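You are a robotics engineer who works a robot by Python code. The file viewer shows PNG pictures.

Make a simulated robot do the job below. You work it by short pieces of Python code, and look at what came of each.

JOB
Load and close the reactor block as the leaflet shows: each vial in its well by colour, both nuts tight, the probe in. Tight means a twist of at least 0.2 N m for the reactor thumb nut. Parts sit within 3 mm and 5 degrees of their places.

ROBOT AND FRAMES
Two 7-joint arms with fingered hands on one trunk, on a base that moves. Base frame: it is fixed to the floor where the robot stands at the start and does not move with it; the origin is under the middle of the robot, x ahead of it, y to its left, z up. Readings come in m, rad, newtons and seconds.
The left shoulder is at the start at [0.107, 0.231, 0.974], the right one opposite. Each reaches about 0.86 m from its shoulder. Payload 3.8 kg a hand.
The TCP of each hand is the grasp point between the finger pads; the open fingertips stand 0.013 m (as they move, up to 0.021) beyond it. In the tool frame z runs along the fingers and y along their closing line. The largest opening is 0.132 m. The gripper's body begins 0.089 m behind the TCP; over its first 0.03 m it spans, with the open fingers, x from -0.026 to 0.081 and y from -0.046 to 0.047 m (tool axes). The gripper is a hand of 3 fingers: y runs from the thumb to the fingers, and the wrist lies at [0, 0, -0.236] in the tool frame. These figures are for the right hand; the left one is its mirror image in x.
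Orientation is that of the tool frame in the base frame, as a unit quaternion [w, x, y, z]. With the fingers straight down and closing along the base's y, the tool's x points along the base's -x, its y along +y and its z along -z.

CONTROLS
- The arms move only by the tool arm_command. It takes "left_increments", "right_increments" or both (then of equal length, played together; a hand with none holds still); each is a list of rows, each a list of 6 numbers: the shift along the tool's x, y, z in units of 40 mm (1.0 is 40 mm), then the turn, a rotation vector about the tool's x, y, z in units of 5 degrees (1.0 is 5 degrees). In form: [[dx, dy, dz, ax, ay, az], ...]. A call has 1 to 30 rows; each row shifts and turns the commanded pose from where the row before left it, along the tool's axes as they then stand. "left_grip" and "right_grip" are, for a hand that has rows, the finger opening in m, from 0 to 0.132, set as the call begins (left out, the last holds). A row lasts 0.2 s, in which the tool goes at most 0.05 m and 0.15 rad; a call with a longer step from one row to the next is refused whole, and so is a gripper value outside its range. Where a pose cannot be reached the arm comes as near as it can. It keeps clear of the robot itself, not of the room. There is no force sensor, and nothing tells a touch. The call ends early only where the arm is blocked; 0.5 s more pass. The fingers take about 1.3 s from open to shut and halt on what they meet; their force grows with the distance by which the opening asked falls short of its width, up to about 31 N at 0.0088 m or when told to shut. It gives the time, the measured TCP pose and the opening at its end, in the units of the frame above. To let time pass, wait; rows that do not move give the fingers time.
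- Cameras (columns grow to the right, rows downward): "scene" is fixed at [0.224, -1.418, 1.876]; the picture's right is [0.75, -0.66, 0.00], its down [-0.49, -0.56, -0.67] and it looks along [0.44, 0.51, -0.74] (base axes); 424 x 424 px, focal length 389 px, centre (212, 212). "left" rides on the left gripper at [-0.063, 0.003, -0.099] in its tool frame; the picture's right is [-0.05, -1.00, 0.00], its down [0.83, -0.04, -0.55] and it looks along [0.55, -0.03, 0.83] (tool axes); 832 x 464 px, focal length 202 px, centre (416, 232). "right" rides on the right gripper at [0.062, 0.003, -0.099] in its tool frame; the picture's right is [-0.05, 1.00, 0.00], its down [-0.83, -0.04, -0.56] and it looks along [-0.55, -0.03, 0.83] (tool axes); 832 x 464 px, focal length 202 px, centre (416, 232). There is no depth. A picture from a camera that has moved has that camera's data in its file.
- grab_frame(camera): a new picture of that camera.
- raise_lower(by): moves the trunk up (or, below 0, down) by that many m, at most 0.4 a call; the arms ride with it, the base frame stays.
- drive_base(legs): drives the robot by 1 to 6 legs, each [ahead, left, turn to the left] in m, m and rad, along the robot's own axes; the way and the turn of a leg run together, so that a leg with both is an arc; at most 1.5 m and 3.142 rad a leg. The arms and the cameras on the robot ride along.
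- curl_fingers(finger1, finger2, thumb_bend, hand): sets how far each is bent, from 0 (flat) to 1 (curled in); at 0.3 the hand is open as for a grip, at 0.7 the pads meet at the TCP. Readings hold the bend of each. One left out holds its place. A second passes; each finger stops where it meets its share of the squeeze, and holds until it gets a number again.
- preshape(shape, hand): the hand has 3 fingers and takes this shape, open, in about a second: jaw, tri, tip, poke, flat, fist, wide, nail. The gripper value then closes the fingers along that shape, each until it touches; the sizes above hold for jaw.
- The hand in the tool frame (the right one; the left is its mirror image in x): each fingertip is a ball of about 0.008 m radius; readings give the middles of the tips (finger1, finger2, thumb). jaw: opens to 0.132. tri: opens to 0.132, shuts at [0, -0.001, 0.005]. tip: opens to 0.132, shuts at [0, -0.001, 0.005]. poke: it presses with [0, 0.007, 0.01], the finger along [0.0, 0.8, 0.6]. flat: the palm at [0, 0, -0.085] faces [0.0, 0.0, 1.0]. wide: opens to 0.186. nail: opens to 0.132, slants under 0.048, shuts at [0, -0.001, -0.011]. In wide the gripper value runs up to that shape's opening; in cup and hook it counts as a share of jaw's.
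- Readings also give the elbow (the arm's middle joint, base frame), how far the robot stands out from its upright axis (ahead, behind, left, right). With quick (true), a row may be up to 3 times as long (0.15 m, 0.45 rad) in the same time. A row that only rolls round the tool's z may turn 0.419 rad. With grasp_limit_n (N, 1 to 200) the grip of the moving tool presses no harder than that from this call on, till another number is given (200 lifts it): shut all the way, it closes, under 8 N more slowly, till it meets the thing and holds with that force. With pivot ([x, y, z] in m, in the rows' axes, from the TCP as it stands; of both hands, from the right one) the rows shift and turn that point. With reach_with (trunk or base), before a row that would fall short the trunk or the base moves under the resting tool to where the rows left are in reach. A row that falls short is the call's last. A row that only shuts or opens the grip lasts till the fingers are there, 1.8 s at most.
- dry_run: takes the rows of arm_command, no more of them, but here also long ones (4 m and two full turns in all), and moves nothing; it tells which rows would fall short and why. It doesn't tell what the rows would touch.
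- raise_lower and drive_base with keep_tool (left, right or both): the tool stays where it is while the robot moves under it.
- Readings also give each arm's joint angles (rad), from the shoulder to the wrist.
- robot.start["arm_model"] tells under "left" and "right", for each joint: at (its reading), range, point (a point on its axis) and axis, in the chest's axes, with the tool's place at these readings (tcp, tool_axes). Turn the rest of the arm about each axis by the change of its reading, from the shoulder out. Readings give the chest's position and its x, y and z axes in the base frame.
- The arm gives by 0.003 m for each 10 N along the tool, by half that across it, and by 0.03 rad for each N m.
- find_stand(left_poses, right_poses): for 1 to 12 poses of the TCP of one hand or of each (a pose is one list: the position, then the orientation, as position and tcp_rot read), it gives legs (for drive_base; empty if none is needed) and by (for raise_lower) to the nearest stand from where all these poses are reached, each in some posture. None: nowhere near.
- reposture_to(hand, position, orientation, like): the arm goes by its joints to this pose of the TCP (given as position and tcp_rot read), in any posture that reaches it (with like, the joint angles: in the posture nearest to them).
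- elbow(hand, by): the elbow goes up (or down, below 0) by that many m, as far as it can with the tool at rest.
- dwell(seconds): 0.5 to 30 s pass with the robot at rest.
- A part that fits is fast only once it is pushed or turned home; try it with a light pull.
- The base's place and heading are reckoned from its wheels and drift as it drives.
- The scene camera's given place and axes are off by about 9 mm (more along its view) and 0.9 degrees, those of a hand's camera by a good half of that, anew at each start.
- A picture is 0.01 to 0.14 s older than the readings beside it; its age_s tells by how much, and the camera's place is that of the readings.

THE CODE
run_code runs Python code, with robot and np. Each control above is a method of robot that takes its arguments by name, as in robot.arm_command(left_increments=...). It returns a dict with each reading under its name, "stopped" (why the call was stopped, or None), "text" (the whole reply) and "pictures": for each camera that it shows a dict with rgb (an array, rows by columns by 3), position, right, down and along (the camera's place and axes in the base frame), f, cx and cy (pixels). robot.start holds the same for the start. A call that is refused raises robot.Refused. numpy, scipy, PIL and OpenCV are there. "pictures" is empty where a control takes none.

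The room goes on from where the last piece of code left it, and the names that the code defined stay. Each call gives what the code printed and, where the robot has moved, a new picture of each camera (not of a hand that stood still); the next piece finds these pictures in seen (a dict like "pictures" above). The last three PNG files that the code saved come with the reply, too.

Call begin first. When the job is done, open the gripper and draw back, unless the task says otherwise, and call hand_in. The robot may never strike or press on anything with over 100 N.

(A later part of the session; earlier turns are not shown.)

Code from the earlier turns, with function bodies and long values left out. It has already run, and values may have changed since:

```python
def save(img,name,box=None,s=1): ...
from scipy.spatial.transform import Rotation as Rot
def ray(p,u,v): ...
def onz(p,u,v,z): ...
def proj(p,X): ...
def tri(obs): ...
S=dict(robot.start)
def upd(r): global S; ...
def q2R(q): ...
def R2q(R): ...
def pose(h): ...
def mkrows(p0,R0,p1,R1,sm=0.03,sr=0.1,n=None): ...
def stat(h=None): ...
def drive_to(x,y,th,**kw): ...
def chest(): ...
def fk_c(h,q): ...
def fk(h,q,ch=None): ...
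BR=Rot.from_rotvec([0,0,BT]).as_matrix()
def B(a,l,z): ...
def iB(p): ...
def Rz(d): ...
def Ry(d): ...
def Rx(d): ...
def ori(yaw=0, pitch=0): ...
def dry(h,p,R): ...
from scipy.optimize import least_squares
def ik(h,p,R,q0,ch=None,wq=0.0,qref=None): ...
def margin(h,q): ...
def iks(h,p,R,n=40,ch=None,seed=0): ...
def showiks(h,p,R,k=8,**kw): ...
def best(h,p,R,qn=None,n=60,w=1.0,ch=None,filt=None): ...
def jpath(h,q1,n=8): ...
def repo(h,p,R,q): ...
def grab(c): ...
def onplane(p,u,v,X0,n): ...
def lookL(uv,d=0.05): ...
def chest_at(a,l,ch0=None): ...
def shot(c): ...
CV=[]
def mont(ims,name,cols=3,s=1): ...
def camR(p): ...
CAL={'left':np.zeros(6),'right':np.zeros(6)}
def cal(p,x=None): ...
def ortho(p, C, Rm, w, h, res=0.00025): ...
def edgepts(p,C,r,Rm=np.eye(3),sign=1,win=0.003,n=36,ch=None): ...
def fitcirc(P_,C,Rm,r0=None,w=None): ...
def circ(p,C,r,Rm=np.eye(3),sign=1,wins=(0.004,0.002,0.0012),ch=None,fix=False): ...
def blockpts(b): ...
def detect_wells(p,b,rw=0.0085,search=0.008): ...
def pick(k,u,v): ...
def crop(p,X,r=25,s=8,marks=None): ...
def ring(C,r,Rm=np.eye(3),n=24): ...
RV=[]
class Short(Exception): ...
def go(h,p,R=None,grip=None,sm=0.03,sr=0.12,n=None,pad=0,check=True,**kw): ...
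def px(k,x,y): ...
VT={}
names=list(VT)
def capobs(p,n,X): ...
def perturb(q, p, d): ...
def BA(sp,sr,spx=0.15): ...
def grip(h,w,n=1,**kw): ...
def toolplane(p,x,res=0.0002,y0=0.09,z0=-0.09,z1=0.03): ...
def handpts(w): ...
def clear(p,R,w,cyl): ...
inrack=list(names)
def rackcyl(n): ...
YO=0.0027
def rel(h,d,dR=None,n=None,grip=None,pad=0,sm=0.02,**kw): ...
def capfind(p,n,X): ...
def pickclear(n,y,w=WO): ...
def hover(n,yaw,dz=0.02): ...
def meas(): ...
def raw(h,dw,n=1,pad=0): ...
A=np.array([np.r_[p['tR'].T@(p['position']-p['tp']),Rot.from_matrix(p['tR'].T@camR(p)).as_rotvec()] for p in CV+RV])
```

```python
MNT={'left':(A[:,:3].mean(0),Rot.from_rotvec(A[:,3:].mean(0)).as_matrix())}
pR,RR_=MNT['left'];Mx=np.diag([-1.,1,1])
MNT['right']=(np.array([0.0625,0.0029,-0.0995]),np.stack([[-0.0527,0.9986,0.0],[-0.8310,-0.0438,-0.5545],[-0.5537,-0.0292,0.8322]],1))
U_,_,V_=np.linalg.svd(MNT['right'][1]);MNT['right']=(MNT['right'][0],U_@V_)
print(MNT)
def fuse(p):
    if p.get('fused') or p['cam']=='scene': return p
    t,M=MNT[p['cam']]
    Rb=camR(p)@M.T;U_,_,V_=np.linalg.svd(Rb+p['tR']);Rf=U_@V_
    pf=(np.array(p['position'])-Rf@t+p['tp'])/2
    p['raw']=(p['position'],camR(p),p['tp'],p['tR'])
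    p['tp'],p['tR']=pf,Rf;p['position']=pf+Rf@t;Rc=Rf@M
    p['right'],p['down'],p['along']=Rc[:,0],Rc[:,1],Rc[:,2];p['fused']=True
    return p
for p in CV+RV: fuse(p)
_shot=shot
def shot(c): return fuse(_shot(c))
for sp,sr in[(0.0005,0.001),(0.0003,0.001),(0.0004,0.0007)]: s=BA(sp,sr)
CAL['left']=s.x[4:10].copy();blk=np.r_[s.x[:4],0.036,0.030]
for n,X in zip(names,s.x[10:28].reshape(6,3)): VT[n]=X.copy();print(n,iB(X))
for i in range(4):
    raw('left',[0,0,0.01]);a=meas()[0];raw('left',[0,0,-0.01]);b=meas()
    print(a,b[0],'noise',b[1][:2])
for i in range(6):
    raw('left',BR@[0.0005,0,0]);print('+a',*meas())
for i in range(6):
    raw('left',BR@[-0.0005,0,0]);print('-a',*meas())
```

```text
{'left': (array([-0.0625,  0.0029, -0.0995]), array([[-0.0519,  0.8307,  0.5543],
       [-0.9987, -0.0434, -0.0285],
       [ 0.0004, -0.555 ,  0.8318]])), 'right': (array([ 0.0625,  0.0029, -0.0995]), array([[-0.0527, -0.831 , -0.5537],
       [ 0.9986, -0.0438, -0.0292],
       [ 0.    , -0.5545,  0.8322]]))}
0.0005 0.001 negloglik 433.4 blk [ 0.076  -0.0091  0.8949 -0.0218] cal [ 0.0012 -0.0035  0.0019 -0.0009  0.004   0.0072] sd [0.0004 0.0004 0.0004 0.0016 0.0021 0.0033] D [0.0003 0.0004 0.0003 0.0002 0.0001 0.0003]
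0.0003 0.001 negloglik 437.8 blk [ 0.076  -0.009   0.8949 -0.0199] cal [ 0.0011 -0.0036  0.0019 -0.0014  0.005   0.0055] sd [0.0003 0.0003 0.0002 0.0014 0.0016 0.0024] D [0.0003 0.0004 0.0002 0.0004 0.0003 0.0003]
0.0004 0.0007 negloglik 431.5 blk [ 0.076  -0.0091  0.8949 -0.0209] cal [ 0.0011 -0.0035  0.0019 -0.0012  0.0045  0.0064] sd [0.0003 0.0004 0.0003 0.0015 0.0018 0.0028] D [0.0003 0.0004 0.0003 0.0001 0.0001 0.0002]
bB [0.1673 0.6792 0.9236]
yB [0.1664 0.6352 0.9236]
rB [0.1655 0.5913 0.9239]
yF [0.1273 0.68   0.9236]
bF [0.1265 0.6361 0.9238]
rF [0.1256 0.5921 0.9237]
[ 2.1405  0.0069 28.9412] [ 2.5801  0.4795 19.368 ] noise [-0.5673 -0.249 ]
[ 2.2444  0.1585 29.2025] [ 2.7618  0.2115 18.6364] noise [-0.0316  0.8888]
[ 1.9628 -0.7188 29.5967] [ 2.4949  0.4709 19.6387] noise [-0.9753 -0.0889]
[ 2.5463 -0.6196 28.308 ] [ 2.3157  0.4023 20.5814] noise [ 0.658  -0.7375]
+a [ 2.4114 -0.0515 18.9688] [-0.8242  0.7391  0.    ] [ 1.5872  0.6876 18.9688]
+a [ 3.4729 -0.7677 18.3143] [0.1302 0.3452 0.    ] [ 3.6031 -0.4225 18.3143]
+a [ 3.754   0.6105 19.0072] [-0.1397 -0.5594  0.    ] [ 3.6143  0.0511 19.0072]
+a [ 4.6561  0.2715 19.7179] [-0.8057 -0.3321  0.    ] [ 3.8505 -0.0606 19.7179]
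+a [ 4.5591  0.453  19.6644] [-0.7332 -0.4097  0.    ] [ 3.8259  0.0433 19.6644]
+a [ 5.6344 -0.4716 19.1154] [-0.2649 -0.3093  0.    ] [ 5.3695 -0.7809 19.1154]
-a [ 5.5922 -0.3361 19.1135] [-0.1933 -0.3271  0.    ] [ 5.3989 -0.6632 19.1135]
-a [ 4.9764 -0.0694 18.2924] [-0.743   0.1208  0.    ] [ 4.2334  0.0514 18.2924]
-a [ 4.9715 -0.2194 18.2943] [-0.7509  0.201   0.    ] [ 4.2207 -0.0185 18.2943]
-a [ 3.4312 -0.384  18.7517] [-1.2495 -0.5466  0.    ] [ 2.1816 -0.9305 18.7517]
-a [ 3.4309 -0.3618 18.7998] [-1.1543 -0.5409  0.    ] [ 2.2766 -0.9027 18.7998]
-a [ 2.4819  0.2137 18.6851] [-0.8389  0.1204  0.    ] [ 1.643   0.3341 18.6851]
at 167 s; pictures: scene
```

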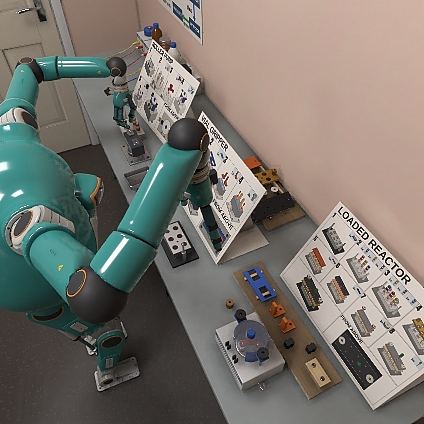

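```python
CMD={};VAR={}
def sync(h):
    CMD[h]=list(pose(h));VAR[h]=[0.0007**2,0.003**2]
def kal(h,p,R,sp=0.0006,sr=0.002):
    k=VAR[h][0]/(VAR[h][0]+sp**2);CMD[h][0]=CMD[h][0]+k*(p-CMD[h][0]);VAR[h][0]*=1-k
    k=VAR[h][1]/(VAR[h][1]+sr**2);CMD[h][1]=Rot.from_rotvec(k*Rot.from_matrix(R@CMD[h][1].T).as_rotvec()).as_matrix()@CMD[h][1];VAR[h][1]*=1-k
def mv(h,p,R=None,grip=None,sm=0.03,sr=0.12,n=None,pad=0,check=True,free=True,quiet=False,**kw):
    p0,R0=CMD[h];p=np.array(p,float)
    if R is None: R=R0
    dist=np.linalg.norm(p-p0);ang=np.linalg.norm(Rot.from_matrix(R0.T@R).as_rotvec())
    if check and (dist>0.03 or ang>0.1):
        rows=mkrows(p0,R0,p,R,max(sm,0.03),max(sr,0.12))
        if len(rows)>30: rows=mkrows(p0,R0,p,R,n=30)
        t=robot.dry_run(**{h+'_increments':rows})['text']
        if 'every row is in reach' not in t: raise Short(t)
    rows=mkrows(p0,R0,p,R,sm,sr,n)+[[0]*6]*pad
    for i in range(0,len(rows),30):
        a={h+'_increments':rows[i:i+30]}
        if grip is not None: a[h+'_grip']=grip
        r=upd(robot.arm_command(**a,**kw))
        if r.get('stopped'): sync(h);raise Short(r['stopped'])
    CMD[h]=[p,R]
    VAR[h][0]+=(0.005*dist)**2+(0.001*ang)**2+0.0001**2;VAR[h][1]+=(0.015*dist)**2+(0.003*ang)**2+0.0003**2
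    p1,R1=pose(h);e=p1-p;er=np.degrees(np.linalg.norm(Rot.from_matrix(R1.T@R).as_rotvec()))
    if (np.linalg.norm(e)>0.003 or er>1) and not quiet: print('  mv err',BR.T@e,'deg %.1f'%er)
    if free and (np.linalg.norm(e)>0.006 or er>3): sync(h);raise Short('off target')
    if free and (dist>0.002 or ang>0.02): kal(h,p1,R1)
    return r
def setpose(p,tp,tR):
    t,M=MNT[p['cam']];p['tp'],p['tR']=tp.copy(),tR.copy();p['position']=tp+tR@t;Rc=tR@M
    p['right'],p['down'],p['along']=Rc[:,0],Rc[:,1],Rc[:,2]
def fshot(h):
    # picture with filtered pose (free air only)
    p=shot(h);t,M=MNT[h];Rb=p['raw'][1]@M.T
    kal(h,p['raw'][0]-CMD[h][1]@t,Rb);setpose(p,*CMD[h]);return p
sync('left');sync('right')
R=ori(122)
mv('left',VT['rF']-R@[0,YO,0]+[0,0,0.03],R);p=fshot('left')
mv('left',VT['rF']-R@[0,YO,0]+[0,0,0.018],R);p=fshot('left');c,r,e=capfind(p,'rF',VT['rF']);print(BR.T@(c-VT['rF']))
mv('left',c-R@[0,YO,0]+[0,0,0.0],R,sm=0.008);p=fshot('left');c,r,e=capfind(p,'rF',VT['rF']);print(BR.T@(c-VT['rF']),p['tR'].T@(c-p['tp']),r,S['left_fingertips'])
save(crop(p,c,70,7,[ring(c,0.004)]),'a.png')
```

```text
[-0.0003 -0.0003  0.    ]
[-0.0005  0.0003  0.    ] [-0.0004  0.0023 -0.0002] 0.004032523507339704 [[-0.0121, 0.0181, 0.0061], [0.0121, 0.0184, 0.0051], [-0.0002, -0.0189, 0.0044]]
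at 169 s; pictures: scene, left, a.png
```

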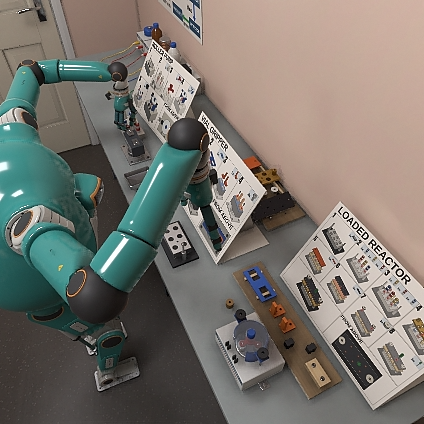

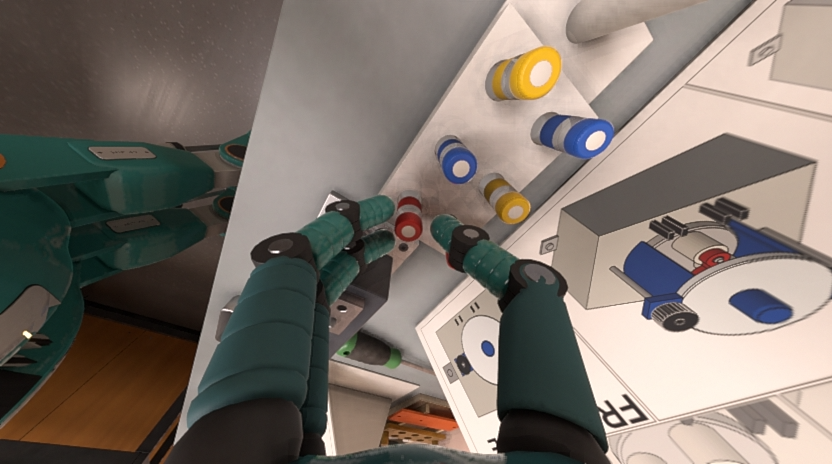

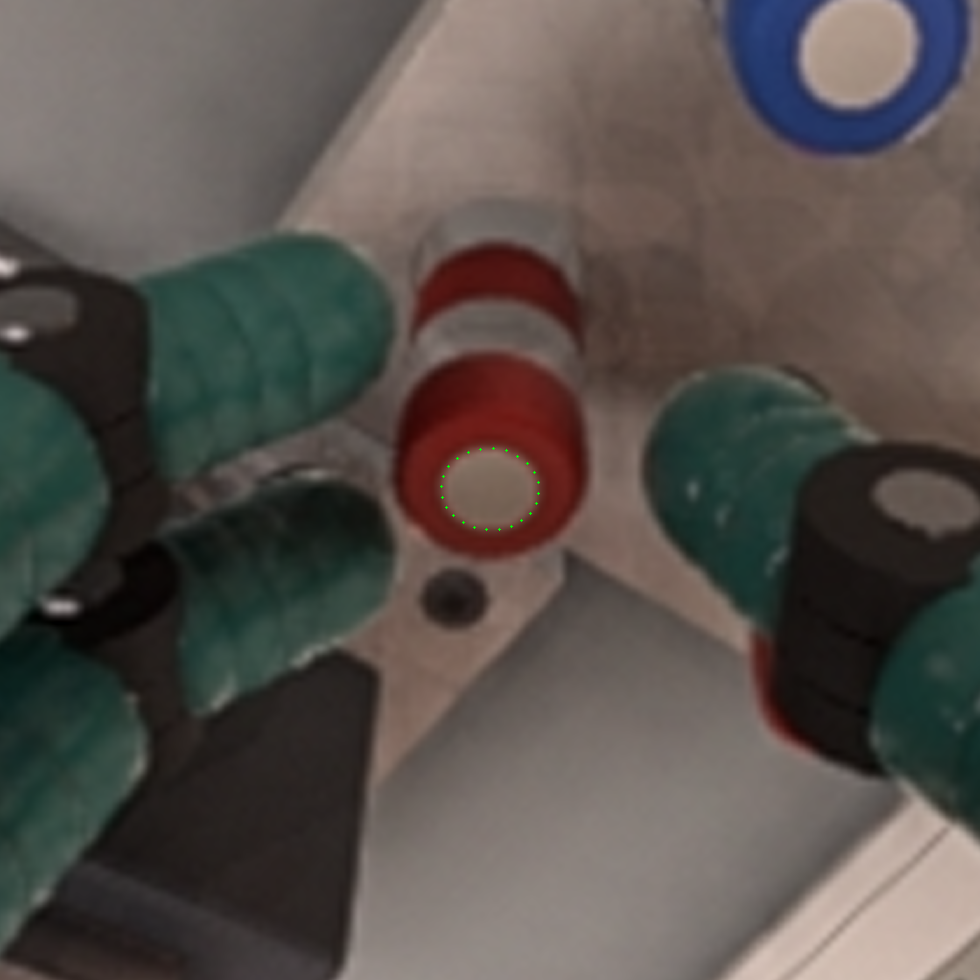

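```python
grip('left',0.0,grasp_limit_n=7)
print(S['left_grip_width'],S['left_fingertips'])
p=shot('left');setpose(p,*CMD['left']);c,r,e=capfind(p,'rF',c);print(p['tR'].T@(c-p['tp']),r)
save(crop(p,c,70,7,[ring(c,0.004)]),'a.png')
```

```text
0.0069 [[-0.0119, 0.0105, 0.0053], [0.0119, 0.0111, 0.0054], [-0.0002, -0.0111, 0.0045]]
[ 0.0001  0.0027 -0.0002] 0.004092624291252565
at 171 s; pictures: scene, left, a.png
```

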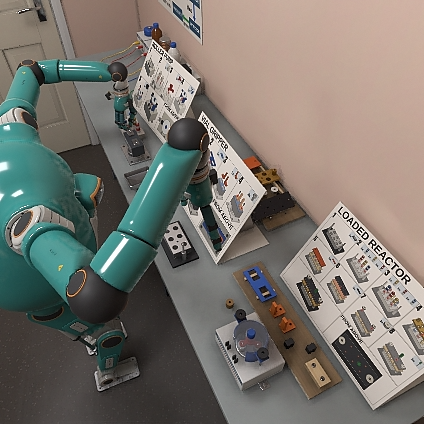

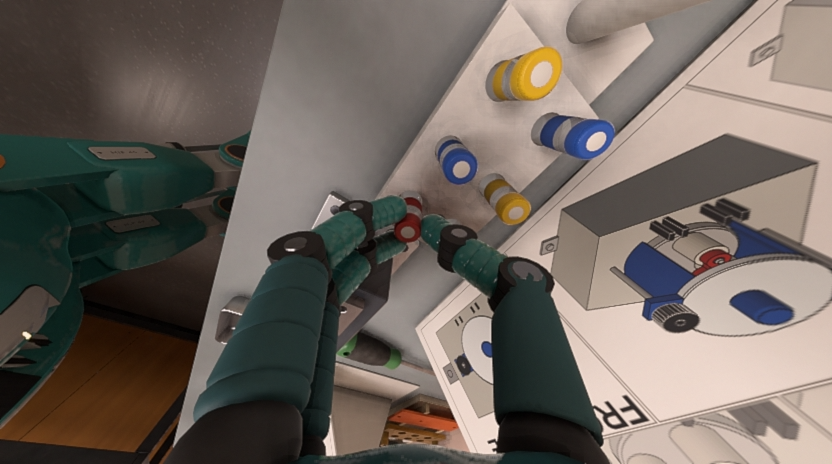

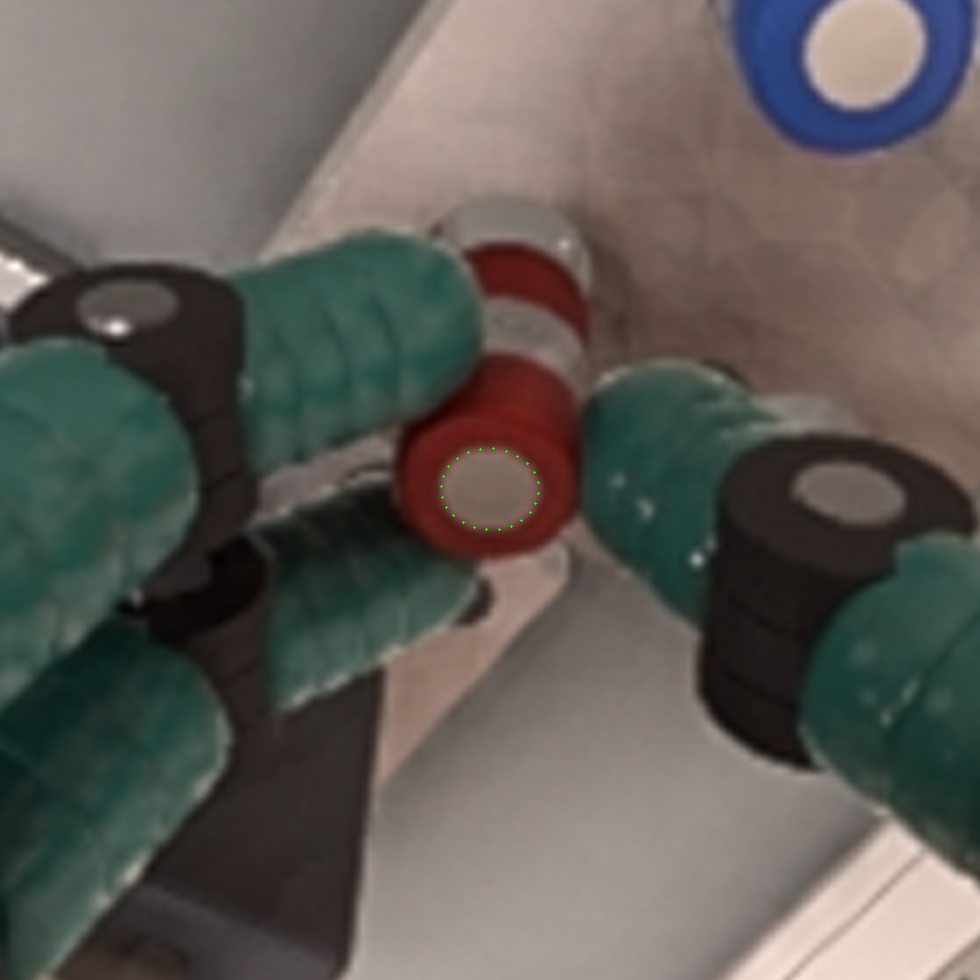

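```python
def toolcrop(p,r=45,s=8,marks=None,at=(0,0.002,0.02)):
    T=lambda x:p['tp']+np.asarray(x)@p['tR'].T
    return crop(p,T(at),r,s,[T(m) for m in marks] if marks is not None else [])
ims=[]
for dz in(0.012,0.02,0.06):
    mv('left',CMD['left'][0]+[0,0,dz],sm=0.01);p=fshot('left');print(S['left_grip_width'])
    ims.append(toolcrop(p,40,7,[ring(np.array([0,0.0027,0.06]),0.0083),ring(np.array([0,0.0027,0]),0.004)]))
mont(ims,'a.png',3)
```

```text
0.0069
0.0069
0.0069
at 174 s; pictures: scene, left, a.png
```

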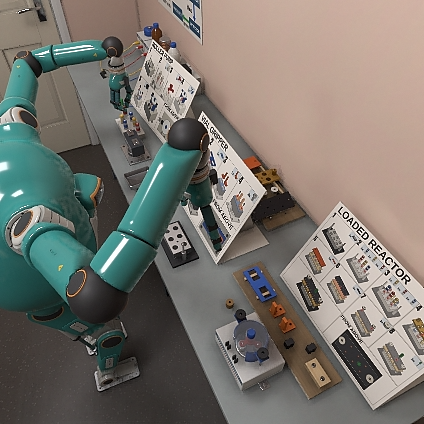

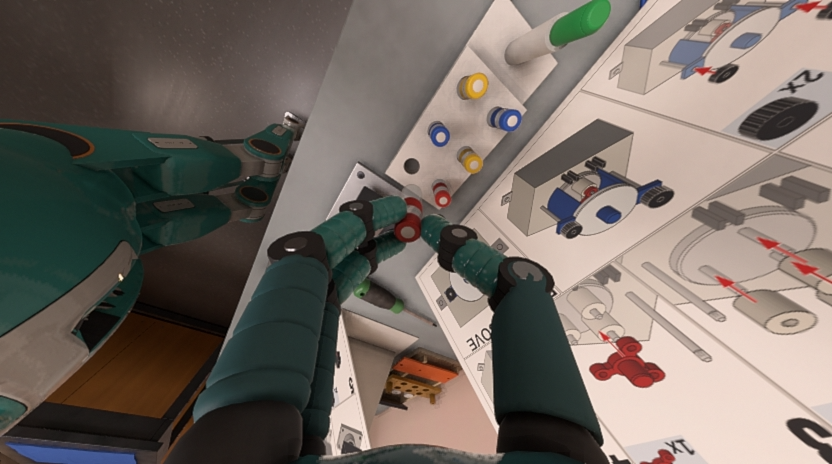

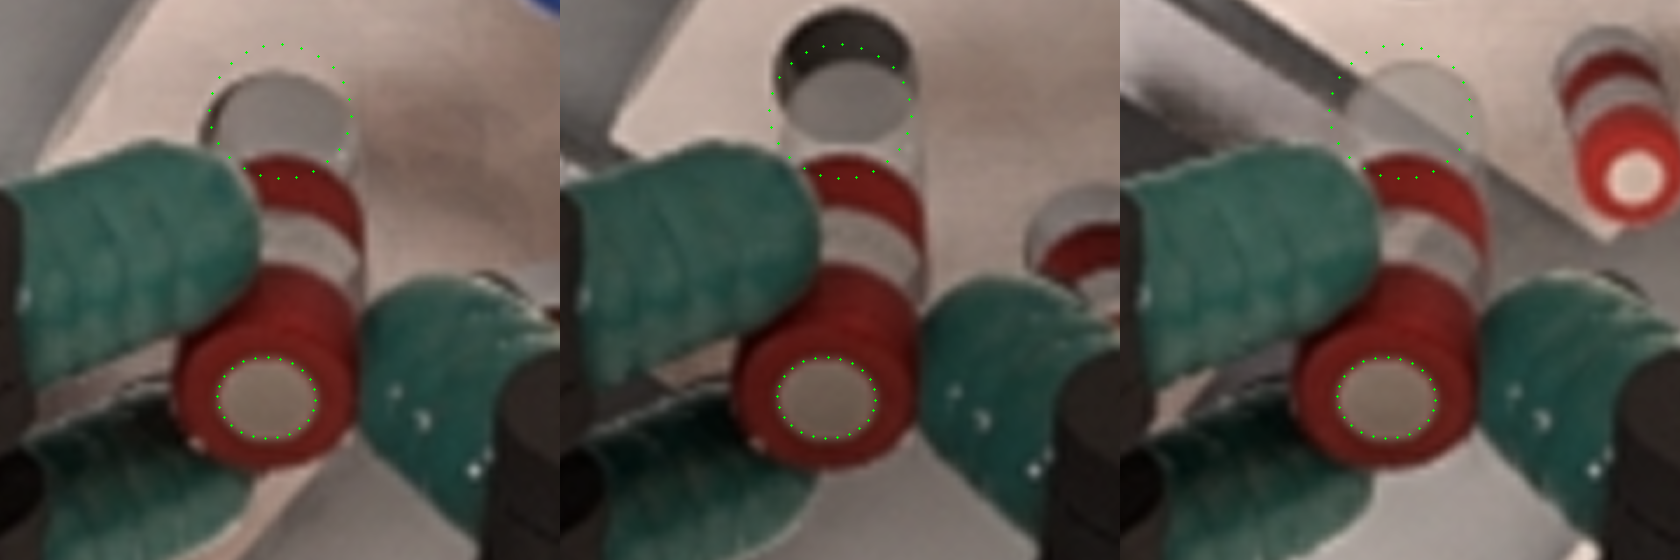

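```python
inrack.remove('rF')
mv('left',B(0.10,0.58,1.06),ori(100));mv('left',B(0.06,0.42,1.07),ori(90))
mv('right',B(0.05,-0.2,1.1),ori(0));mv('right',B(0.07,-0.01,1.0),ori(0));stat('right')
CR=[shot('right')]
for a,l,z,yaw,pit in [(0.07,-0.01,0.99,50,0),(0.07,-0.01,0.99,-50,0),(0.07,-0.01,0.99,-100,0),(0.07,-0.01,0.99,-150,0),(0.07,-0.01,0.99,-190,0)]:
    try: mv('right',B(a,l,z),ori(yaw,pit),sr=0.14);CR.append(shot('right'));print(yaw,S['right_joint angles'])
    except Short as e: print(yaw,e)
```

```text
right p [ 0.6323 -0.7596  1.0012] z [-0.002   0.0003 -1.    ] y [ 0.2579  0.9662 -0.0003] grip 0.1319 elb [0.481, -0.9984, 1.3302] q [2.073, 1.119, -1.735, 2.187, -1.271, 1.22, 2.934]
t 180.6 base [0.3289, -0.5302, -0.273] chest [0.3213, -0.5328, 1.1758] trunk [-0.473, 0.009] out [0.397, 0.28, 0.597, 0.48]
50 [1.984, 1.119, -1.667, 2.194, -1.325, 1.251, 2.077]
-50 right hand would fall short: row 12, 13 (row 12: joint 3, 7 at its end (1 is at the shoulder); short by 0.001 m and 0.122 rad; another posture of the arm reaches the last pose; with reach_with the robot looks for a place from which the rows are in reach)
right fingertips at the last pose, as now bent (base frame): [[0.694, -0.718, 0.986], [0.704, -0.74, 0.986], [0.564, -0.793, 0.986]]
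-100 right hand would fall short: row 11, 12, 13, 14, 15, 16, 17, 18, 19 (row 11: joint 3, 7 at its end (1 is at the shoulder); short by 0.002 m and 0.07 rad; another posture of the arm reaches the last pose; with reach_with the robot looks for a place from which the rows are in reach)
right fingertips at the last pose, as now bent (base frame): [[0.704, -0.78, 0.986], [0.694, -0.802, 0.986], [0.564, -0.729, 0.987]]
-150 [1.836, 1.124, -1.485, 2.197, -1.375, 1.363, -0.686]
-190 [1.883, 1.119, -1.529, 2.199, -1.363, 1.342, 0.028]
at 188 s; pictures: scene, right, left
```

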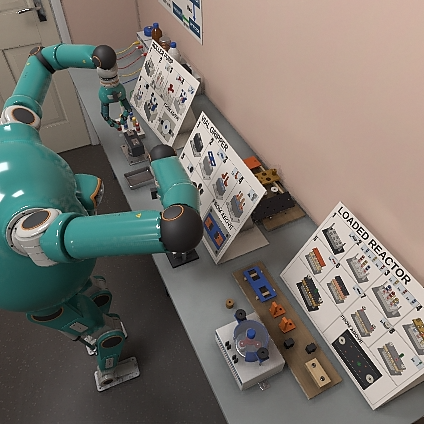

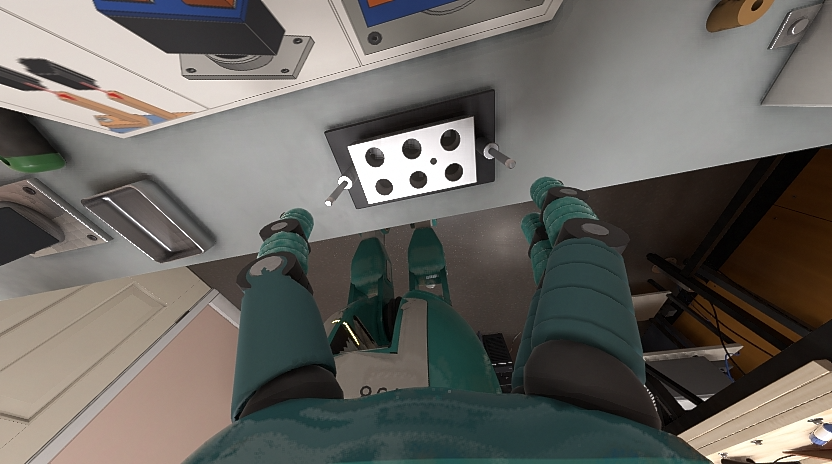

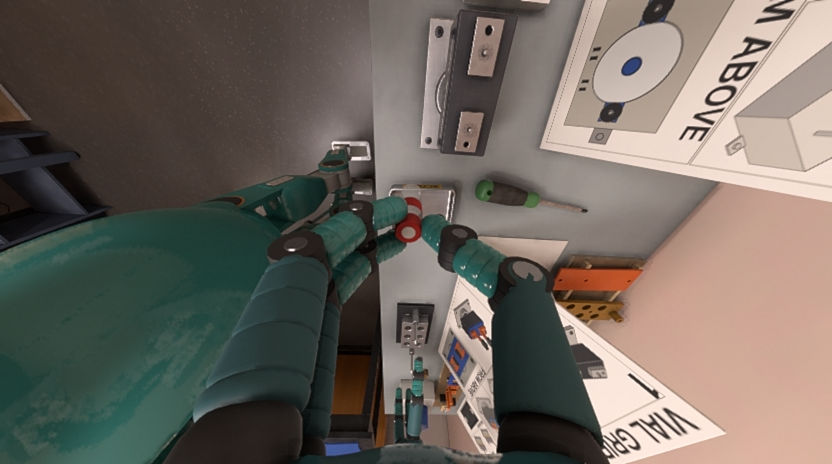

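```python
for a,l,z,yaw,pit in [(0.07,-0.01,0.99,225,0),(0.07,-0.01,0.99,270,0),(0.07,-0.01,0.99,315,0),(0.07,-0.01,1.0,270,-30),(0.06,-0.01,1.0,180,-25),(0.07,-0.01,1.08,130,-10),(0.07,-0.01,1.0,90,-25),(0.07,-0.01,0.99,90,0),(0.07,-0.03,0.99,90,30),(0.05,-0.01,0.99,30,20)]:
    try: mv('right',B(a,l,z),ori(yaw,pit),sr=0.14);CR.append(shot('right'));print(yaw,S['right_joint angles'])
    except Short as e: print(yaw,e)
A=np.array([np.r_[p['raw'][3].T@(p['raw'][0]-p['raw'][2]),Rot.from_matrix(p['raw'][3].T@p['raw'][1]@MNT['right'][1].T).as_rotvec()] for p in CR]);print(A.mean(0),A.std(0))
for it in range(3):
    OR=[detect_wells(p,blk) for p in CR]
    def res(x):
        W=blockpts(np.r_[x[:4],0.036,0.03]);D=x[10:].reshape(-1,6)
        return np.concatenate([(proj(perturb(cal(p,x[4:10]),p,d),W)-o[0]).ravel()/0.15 for p,o,d in zip(CR,OR,D)]+[(D[:,:3]/0.0004).ravel(),(D[:,3:]/0.0007).ravel(),[(x[3]-blk[3])/0.002]])
    s=least_squares(res,np.r_[blk[:4],CAL['right'],np.zeros(6*len(CR))],x_scale=0.001,max_nfev=10)
    CAL['right']=s.x[4:10].copy();print(s.x[:4],blk[:4],CAL['right'],s.cost,s.x[10:].reshape(-1,6).std(0))
print(np.sqrt(np.diag(np.linalg.inv(s.jac.T@s.jac)))[:10])
```

```text
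225 [1.81, 1.112, -1.454, 2.192, -1.381, 1.389, -0.939]
270 [1.796, 1.112, -1.424, 2.196, -1.386, 1.408, -1.714]
315 [1.735, 1.101, -1.37, 2.183, -1.401, 1.442, -2.505]
270 [1.511, 1.452, -1.276, 2.248, -1.183, 0.969, -2.133]
180 right hand would fall short: row 7, 8, 9, 10, 11 (row 7: joint 4, 6 at its end (1 is at the shoulder); short by 0.002 m and 0.052 rad; the last pose is in reach with the trunk moved by -0.05 m; with reach_with the robot looks for a place from which the rows are in reach)
right fingertips at the last pose, as now bent (base frame): [[0.616, -0.833, 1.001], [0.595, -0.827, 0.991], [0.643, -0.686, 0.997]]
130 [2.073, 1.089, -1.429, 2.173, -1.25, 1.578, 0.78]
90 [2.044, 0.799, -1.67, 2.047, -1.309, 1.627, 1.559]
90 [1.89, 1.122, -1.548, 2.199, -1.36, 1.319, 1.408]
90 [1.583, 1.513, -1.424, 2.246, -1.141, 0.909, 0.901]
30 right hand would fall short: row 8 (row 8: joint 4, 6 at its end (1 is at the shoulder); short by 0.003 m and 0.087 rad; another posture of the arm reaches the last pose; with reach_with the robot looks for a place from which the rows are in reach)
right fingertips at the last pose, as now bent (base frame): [[0.584, -0.686, 0.981], [0.606, -0.68, 0.989], [0.634, -0.827, 0.986]]
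[ 0.0626  0.0032 -0.0993  0.0008 -0.001  -0.0002] [0.0011 0.0012 0.0008 0.001  0.0017 0.0009]
[ 0.0758 -0.0091  0.8964 -0.021 ] [ 0.076  -0.0091  0.8949 -0.0209] [-0.0018  0.005  -0.0031  0.0003  0.0045  0.0013] 16.823801607656737 [0.0002 0.0002 0.0002 0.0001 0.0001 0.0001]
[ 0.0758 -0.0091  0.8964 -0.0211] [ 0.076  -0.0091  0.8949 -0.0209] [-0.0017  0.005  -0.0031  0.0004  0.0041  0.001 ] 15.444520192701697 [0.0002 0.0002 0.0003 0.0001 0.0001 0.0001]
[ 0.0758 -0.0091  0.8963 -0.021 ] [ 0.076  -0.0091  0.8949 -0.0209] [-0.0018  0.0049 -0.0031 -0.0001  0.0045  0.0012] 16.650659009309734 [0.0002 0.0002 0.0003 0.0001 0.0001 0.0001]
[0.0001 0.0001 0.0005 0.0018 0.0004 0.0007 0.0004 0.0025 0.002  0.0019]
at 203 s; pictures: scene, right
```

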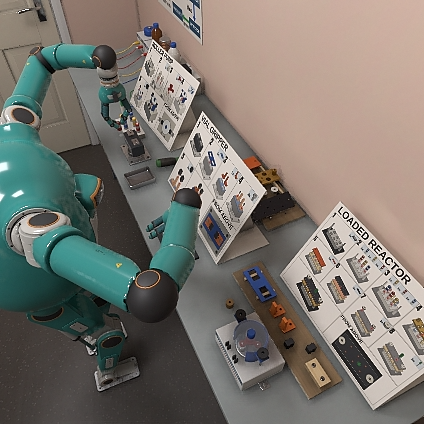

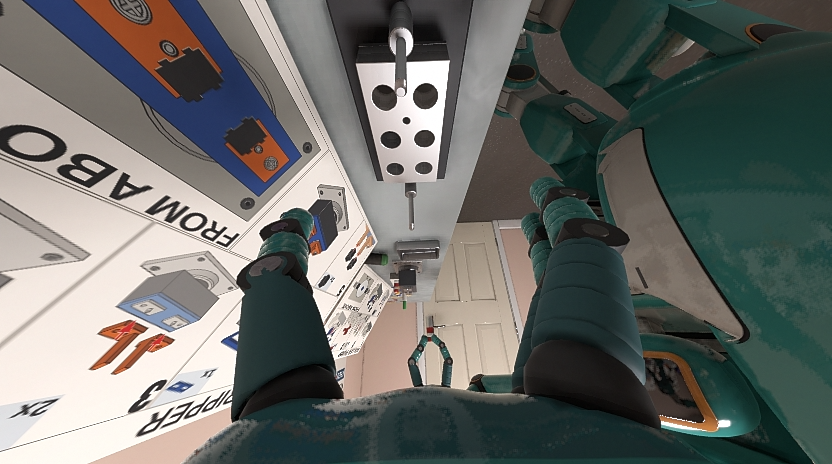

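```python
blk[2]=0.8956
mv('right',B(0.04,-0.13,1.0),ori(90,45));stat('right')
mv('left',B(0.04,0.15,1.06),ori(90));mv('left',B(0.04,-0.03,1.03),ori(90))
pl1=fshot('left');pr1=fshot('right')
mv('left',B(0.04,0.0,1.03),ori(0))
pl2=fshot('left');pr2=fshot('right')
def vm(pl): return [pl['tp']+m@pl['tR'].T for m in [ring(np.array([0,0.0027,z]),r) for z,r in[(0,0.008),(0.02,0.0082),(0.03,0.0082),(0.055,0.0082)]]]
mont([crop(pr,pl['tp']-[0,0,0.025],55,7,vm(pl)) for pl,pr in[(pl1,pr1),(pl2,pr2)]],'a.png',2)
```

```text
right p [ 0.5714 -0.8679  1.0012] z [ 0.1798  0.6774 -0.7133] y [-0.9663  0.2572  0.0007] grip 0.1319 elb [0.252, -1.0814, 1.2723] q [1.321, 1.88, -1.395, 2.155, -0.606, 0.929, 0.126]
t 204.7 base [0.3289, -0.5302, -0.273] chest [0.3197, -0.5315, 1.1755] trunk [-0.473, 0.009] out [0.41, 0.28, 0.597, 0.622]
at 212 s; pictures: scene, right, left, a.png
```

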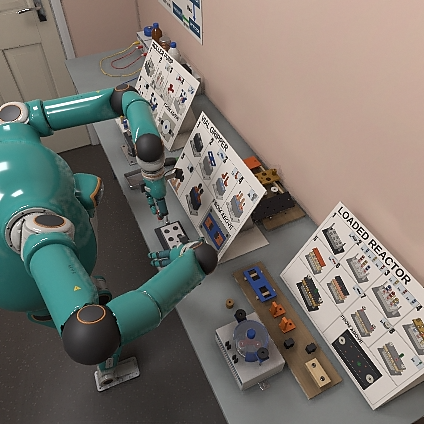

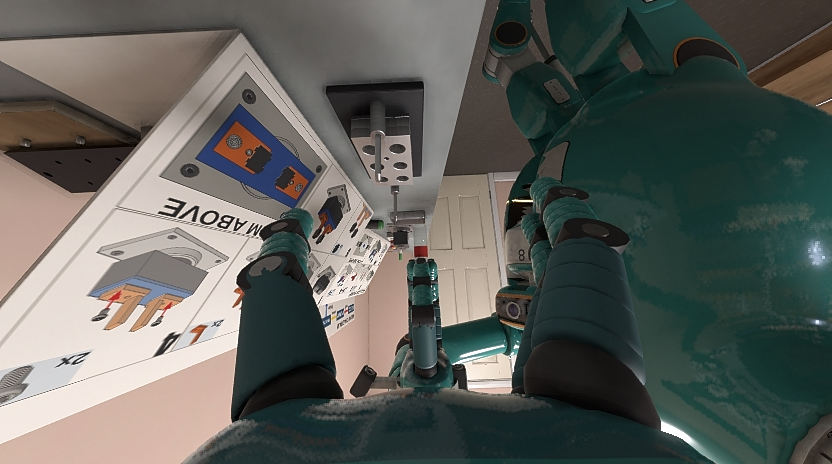

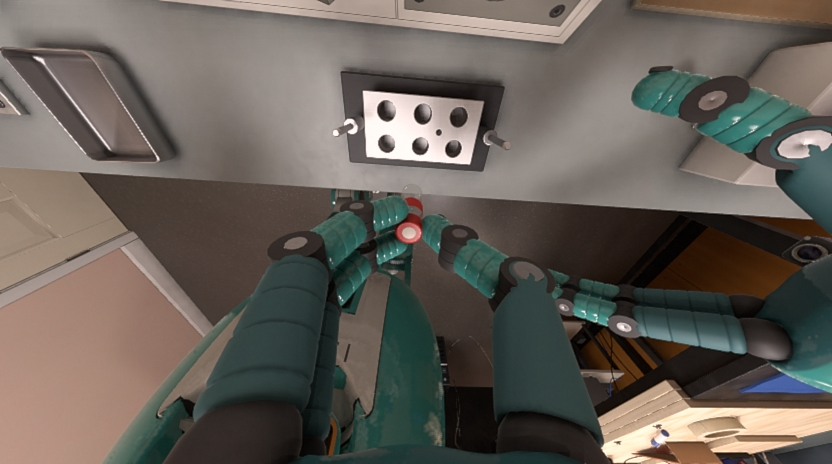

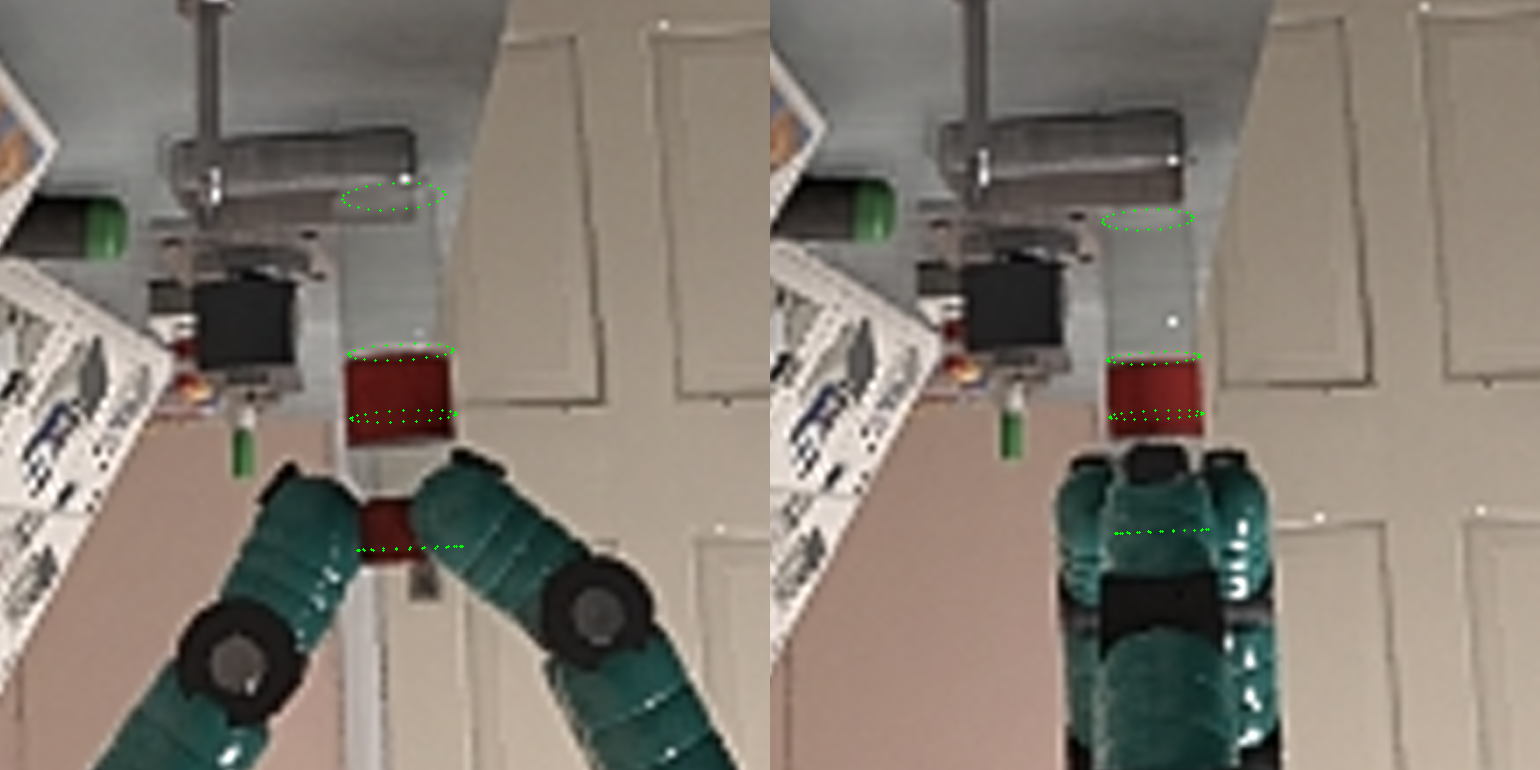

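```python
CHB={'r':[1,-1,0],'b':[-1,0,1],'y':[0,1,-1]}
def toolcam(p):
    q=cal(p);t=dict(q);t['position']=p['tR'].T@(q['position']-p['tp'])
    for k in('right','down','along'): t[k]=p['tR'].T@q[k]
    return t
ZB=0.030;ZL=0.0555
def vialaxis(p,col,z0=0.0):
    t=toolcam(p)
    c,r,e=circ(t,np.array([0,0.0027,z0]),0.004,np.eye(3),-1,wins=(0.003,0.002,0.0012),ch=([1,0,0] if col=='b' else [0,0,1]))
    C=np.array([c[0],c[1],z0+ZB]);n=72;th=np.linspace(0,360,n,endpoint=False);ok=(th>168)&(th<275)
    for win in(0.003,0.0015,0.001):
        E,g=edgepts(t,C,0.0082,np.eye(3),-1,win,n=n,ch=CHB[col])
        C,_,e=fitcirc(E[ok],C,np.eye(3),0.0082)
    bot=c+(C-c)*ZL/ZB
    return c,C,bot,e,r
for p in(pl1,pl2): print(vialaxis(p,'r'))
c,C,bot,e,r=vialaxis(pl2,'r')
def vmarks(c,C,bot): return [ring(c,0.004),ring(C,0.0082),ring(bot,0.008)]
def axisR(c,bot,yaw):
    a=(bot-c)/np.linalg.norm(bot-c);R=ori(yaw)
    v=np.cross(R@a,[0,0,-1.]);return Rot.from_rotvec(v).as_matrix()@R
im1=toolcrop(pl2,40,9,vmarks(c,C,bot))
W=blockpts(blk)
R=axisR(c,bot,90)
mv('left',W[0]+[0,0,0.065]-R@bot,R)
mv('left',W[0]+[0,0,0.005]-R@bot,R,sm=0.02)
p=fshot('left');pr=fshot('right')
T=lambda p,x:p['tp']+np.asarray(x)@p['tR'].T
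im2=crop(p,T(p,[0,0,0.03]),40,9,[ring(w,0.009) for w in W[:6]]+[T(p,m) for m in vmarks(c,C,bot)])
im3=crop(pr,W[0]+[0,0,0.015],40,9,[ring(w,0.009) for w in W[:6]]+[T(p,m) for m in vmarks(c,C,bot)])
mont([im1,im2],'a.png',2);save(im3[::-1,::-1],'b.png')
```

```text
(array([0.0005, 0.002 , 0.    ]), array([0.    , 0.0014, 0.03  ]), array([-0.0004,  0.0009,  0.0555]), 0.00014690891090872633, np.float64(0.004104551759977224))
(array([0.0006, 0.002 , 0.    ]), array([-0.    ,  0.0015,  0.03  ]), array([-0.0005,  0.001 ,  0.0555]), 0.00013780487695119227, np.float64(0.003953560922710648))
at 217 s; pictures: scene, left, a.png, b.png
```

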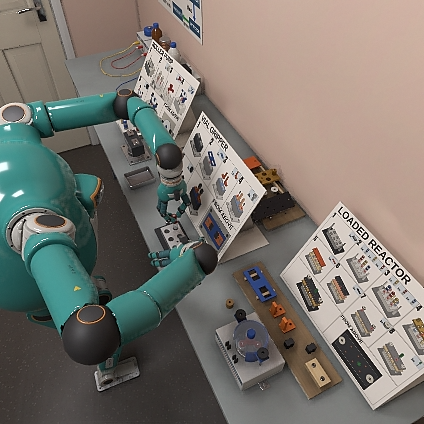

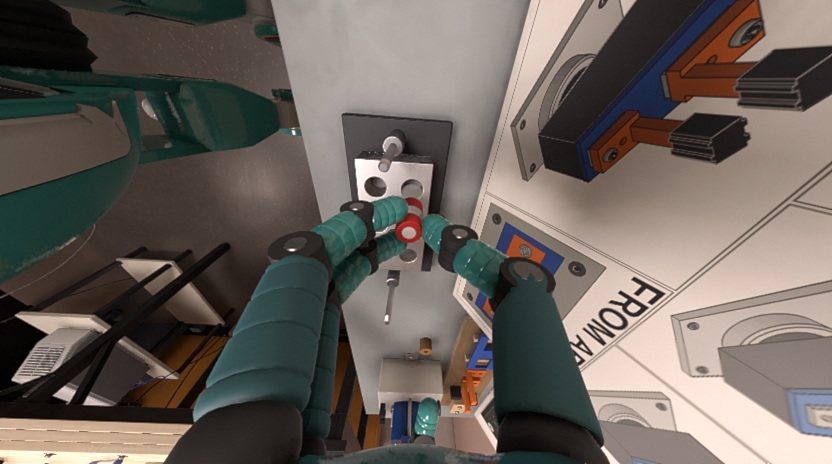

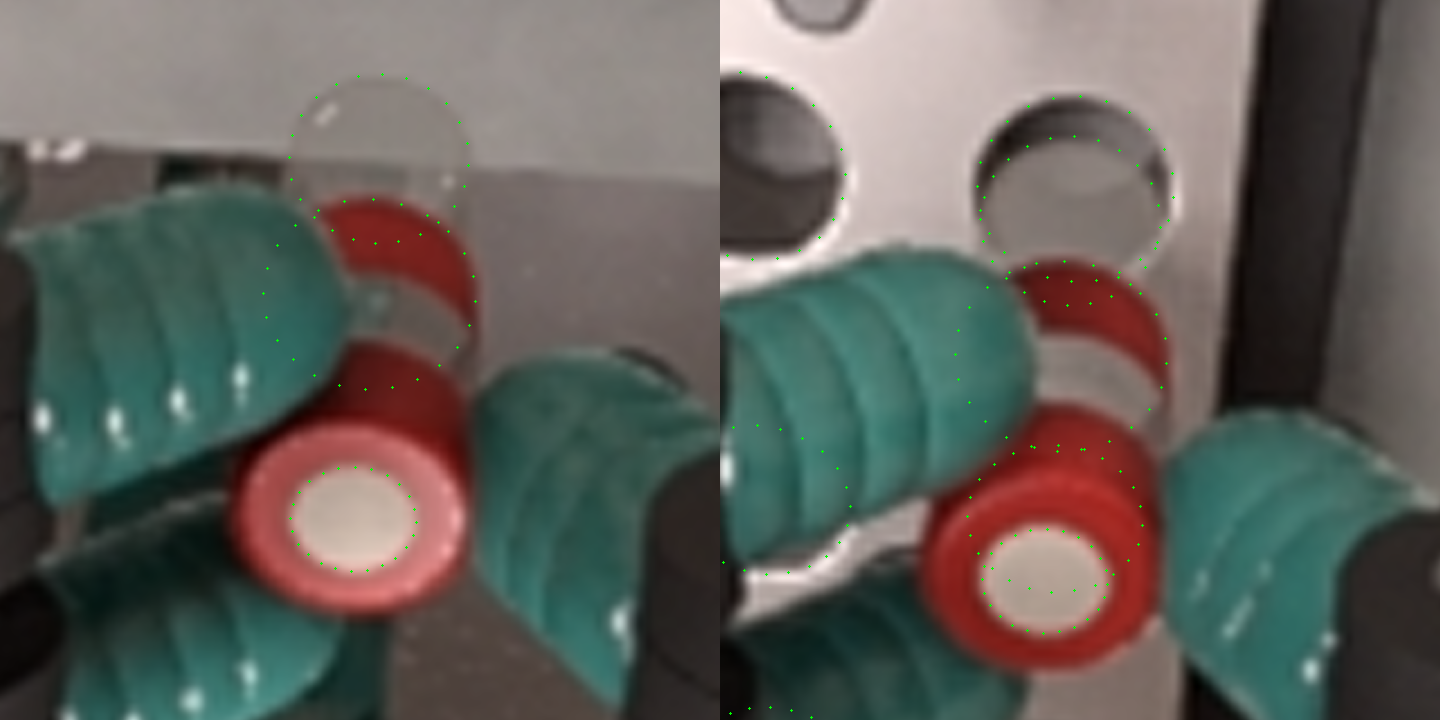

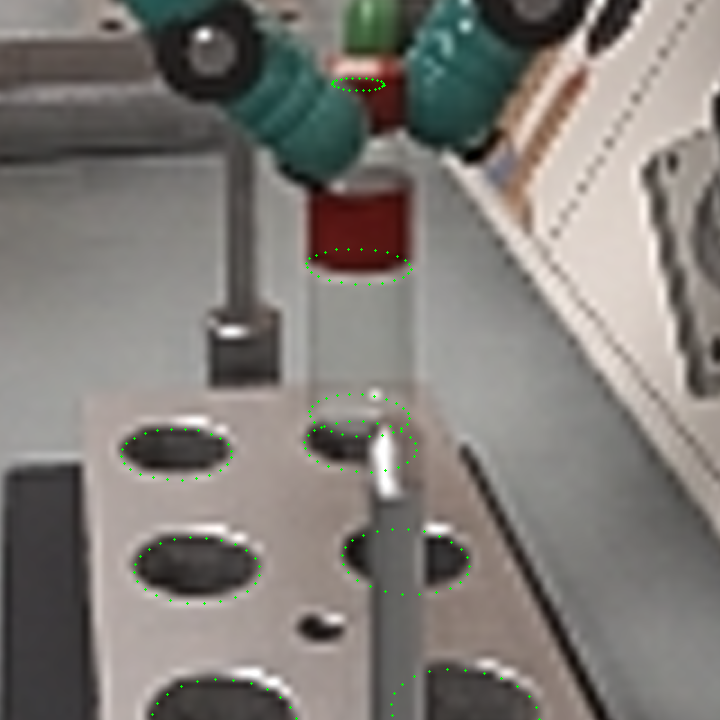

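```python
ims=[]
for depth in(0.004,0.012,0.018,0.021):
    mv('left',W[0]+[0,0,-depth]-R@bot,R,sm=0.004,free=False)
    p=shot('left');v=vialaxis(p,'r');print(depth,v[0],v[1],'r %.5f'%v[4],'pose err',BR.T@(p['tp']-CMD['left'][0]),S['left_grip_width'])
    pr=shot('right');ims.append(crop(pr,W[0]+[0,0,0.02],35,6,[])[::-1,::-1])
    if np.linalg.norm(v[0]-c)>0.0008: break
mont(ims,'a.png',4)
```

```text
0.004 [0.0005 0.002  0.    ] [0.     0.0014 0.03  ] r 0.00411 pose err [-0.      0.0006  0.0005] 0.008
0.012 [0.0004 0.0021 0.    ] [0.0001 0.0014 0.03  ] r 0.00410 pose err [-0.0001 -0.      0.0005] 0.008
0.018 [0.0005 0.0021 0.    ] [0.0006 0.0009 0.03  ] r 0.00411 pose err [-0.0006  0.0006  0.0001] 0.008
0.021 [0.0005 0.0021 0.    ] [0.0006 0.0012 0.03  ] r 0.00411 pose err [ 0.0002 -0.     -0.0001] 0.008
at 220 s; pictures: scene, left, a.png
```

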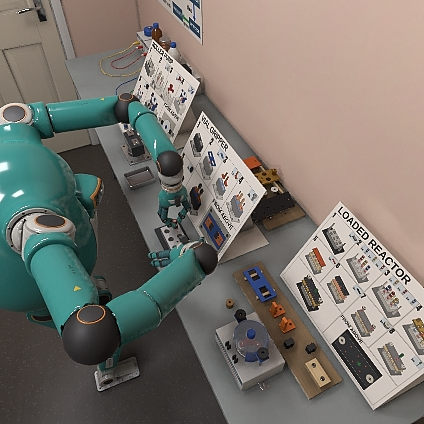

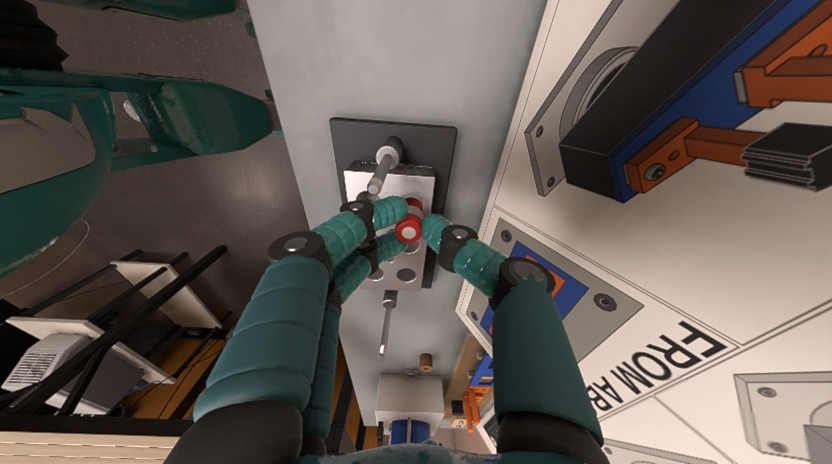

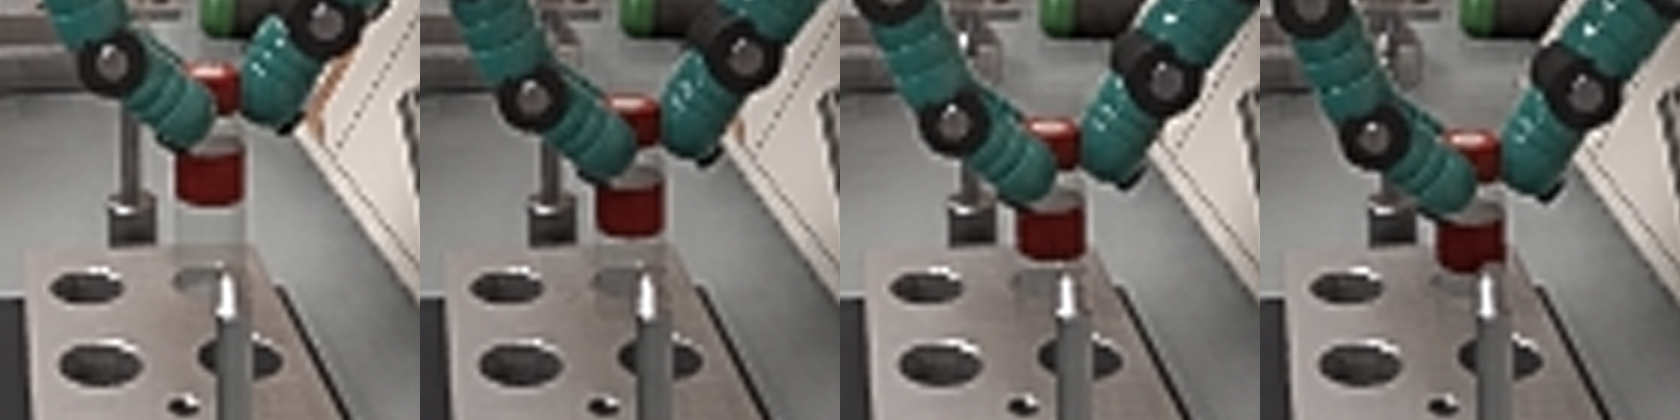

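```python
grip('left',0.017,n=2);print(S['left_grip_width'])
p1=shot('left');pr=shot('right')
mv('left',CMD['left'][0]+[0,0,0.03],sm=0.01);p2=fshot('left')
mv('left',CMD['left'][0]+[0,0,0.03],ori(30));p3=fshot('left')
mv('left',CMD['left'][0],ori(-60));p4=fshot('left')
def captri(ps,n,X):
    for it in range(3):
        obs=[]
        for p in ps:
            c,r,e=capfind(p,n,X);obs.append((cal(p),*proj(cal(p),c)))
        X,e=tri(obs)
    return X,e
X,e=captri([p2,p3,p4],'r',np.r_[W[0][:2],0.927]);print(iB(X),iB(W[0]),e)
mont([crop(p,X,35,6,[ring(X,0.004)]) for p in(p1,p2,p3,p4)]+[crop(pr,W[0]+[0,0,0.02],35,6,[])[::-1,::-1]],'a.png',3)
```

```text
0.0161
[0.0914 0.0263 0.9301] [0.0918 0.0266 0.8956] [0.0006705483029559309, 0.000691612569600635, 0.000337848143117608]
at 227 s; pictures: scene, left, a.png
```

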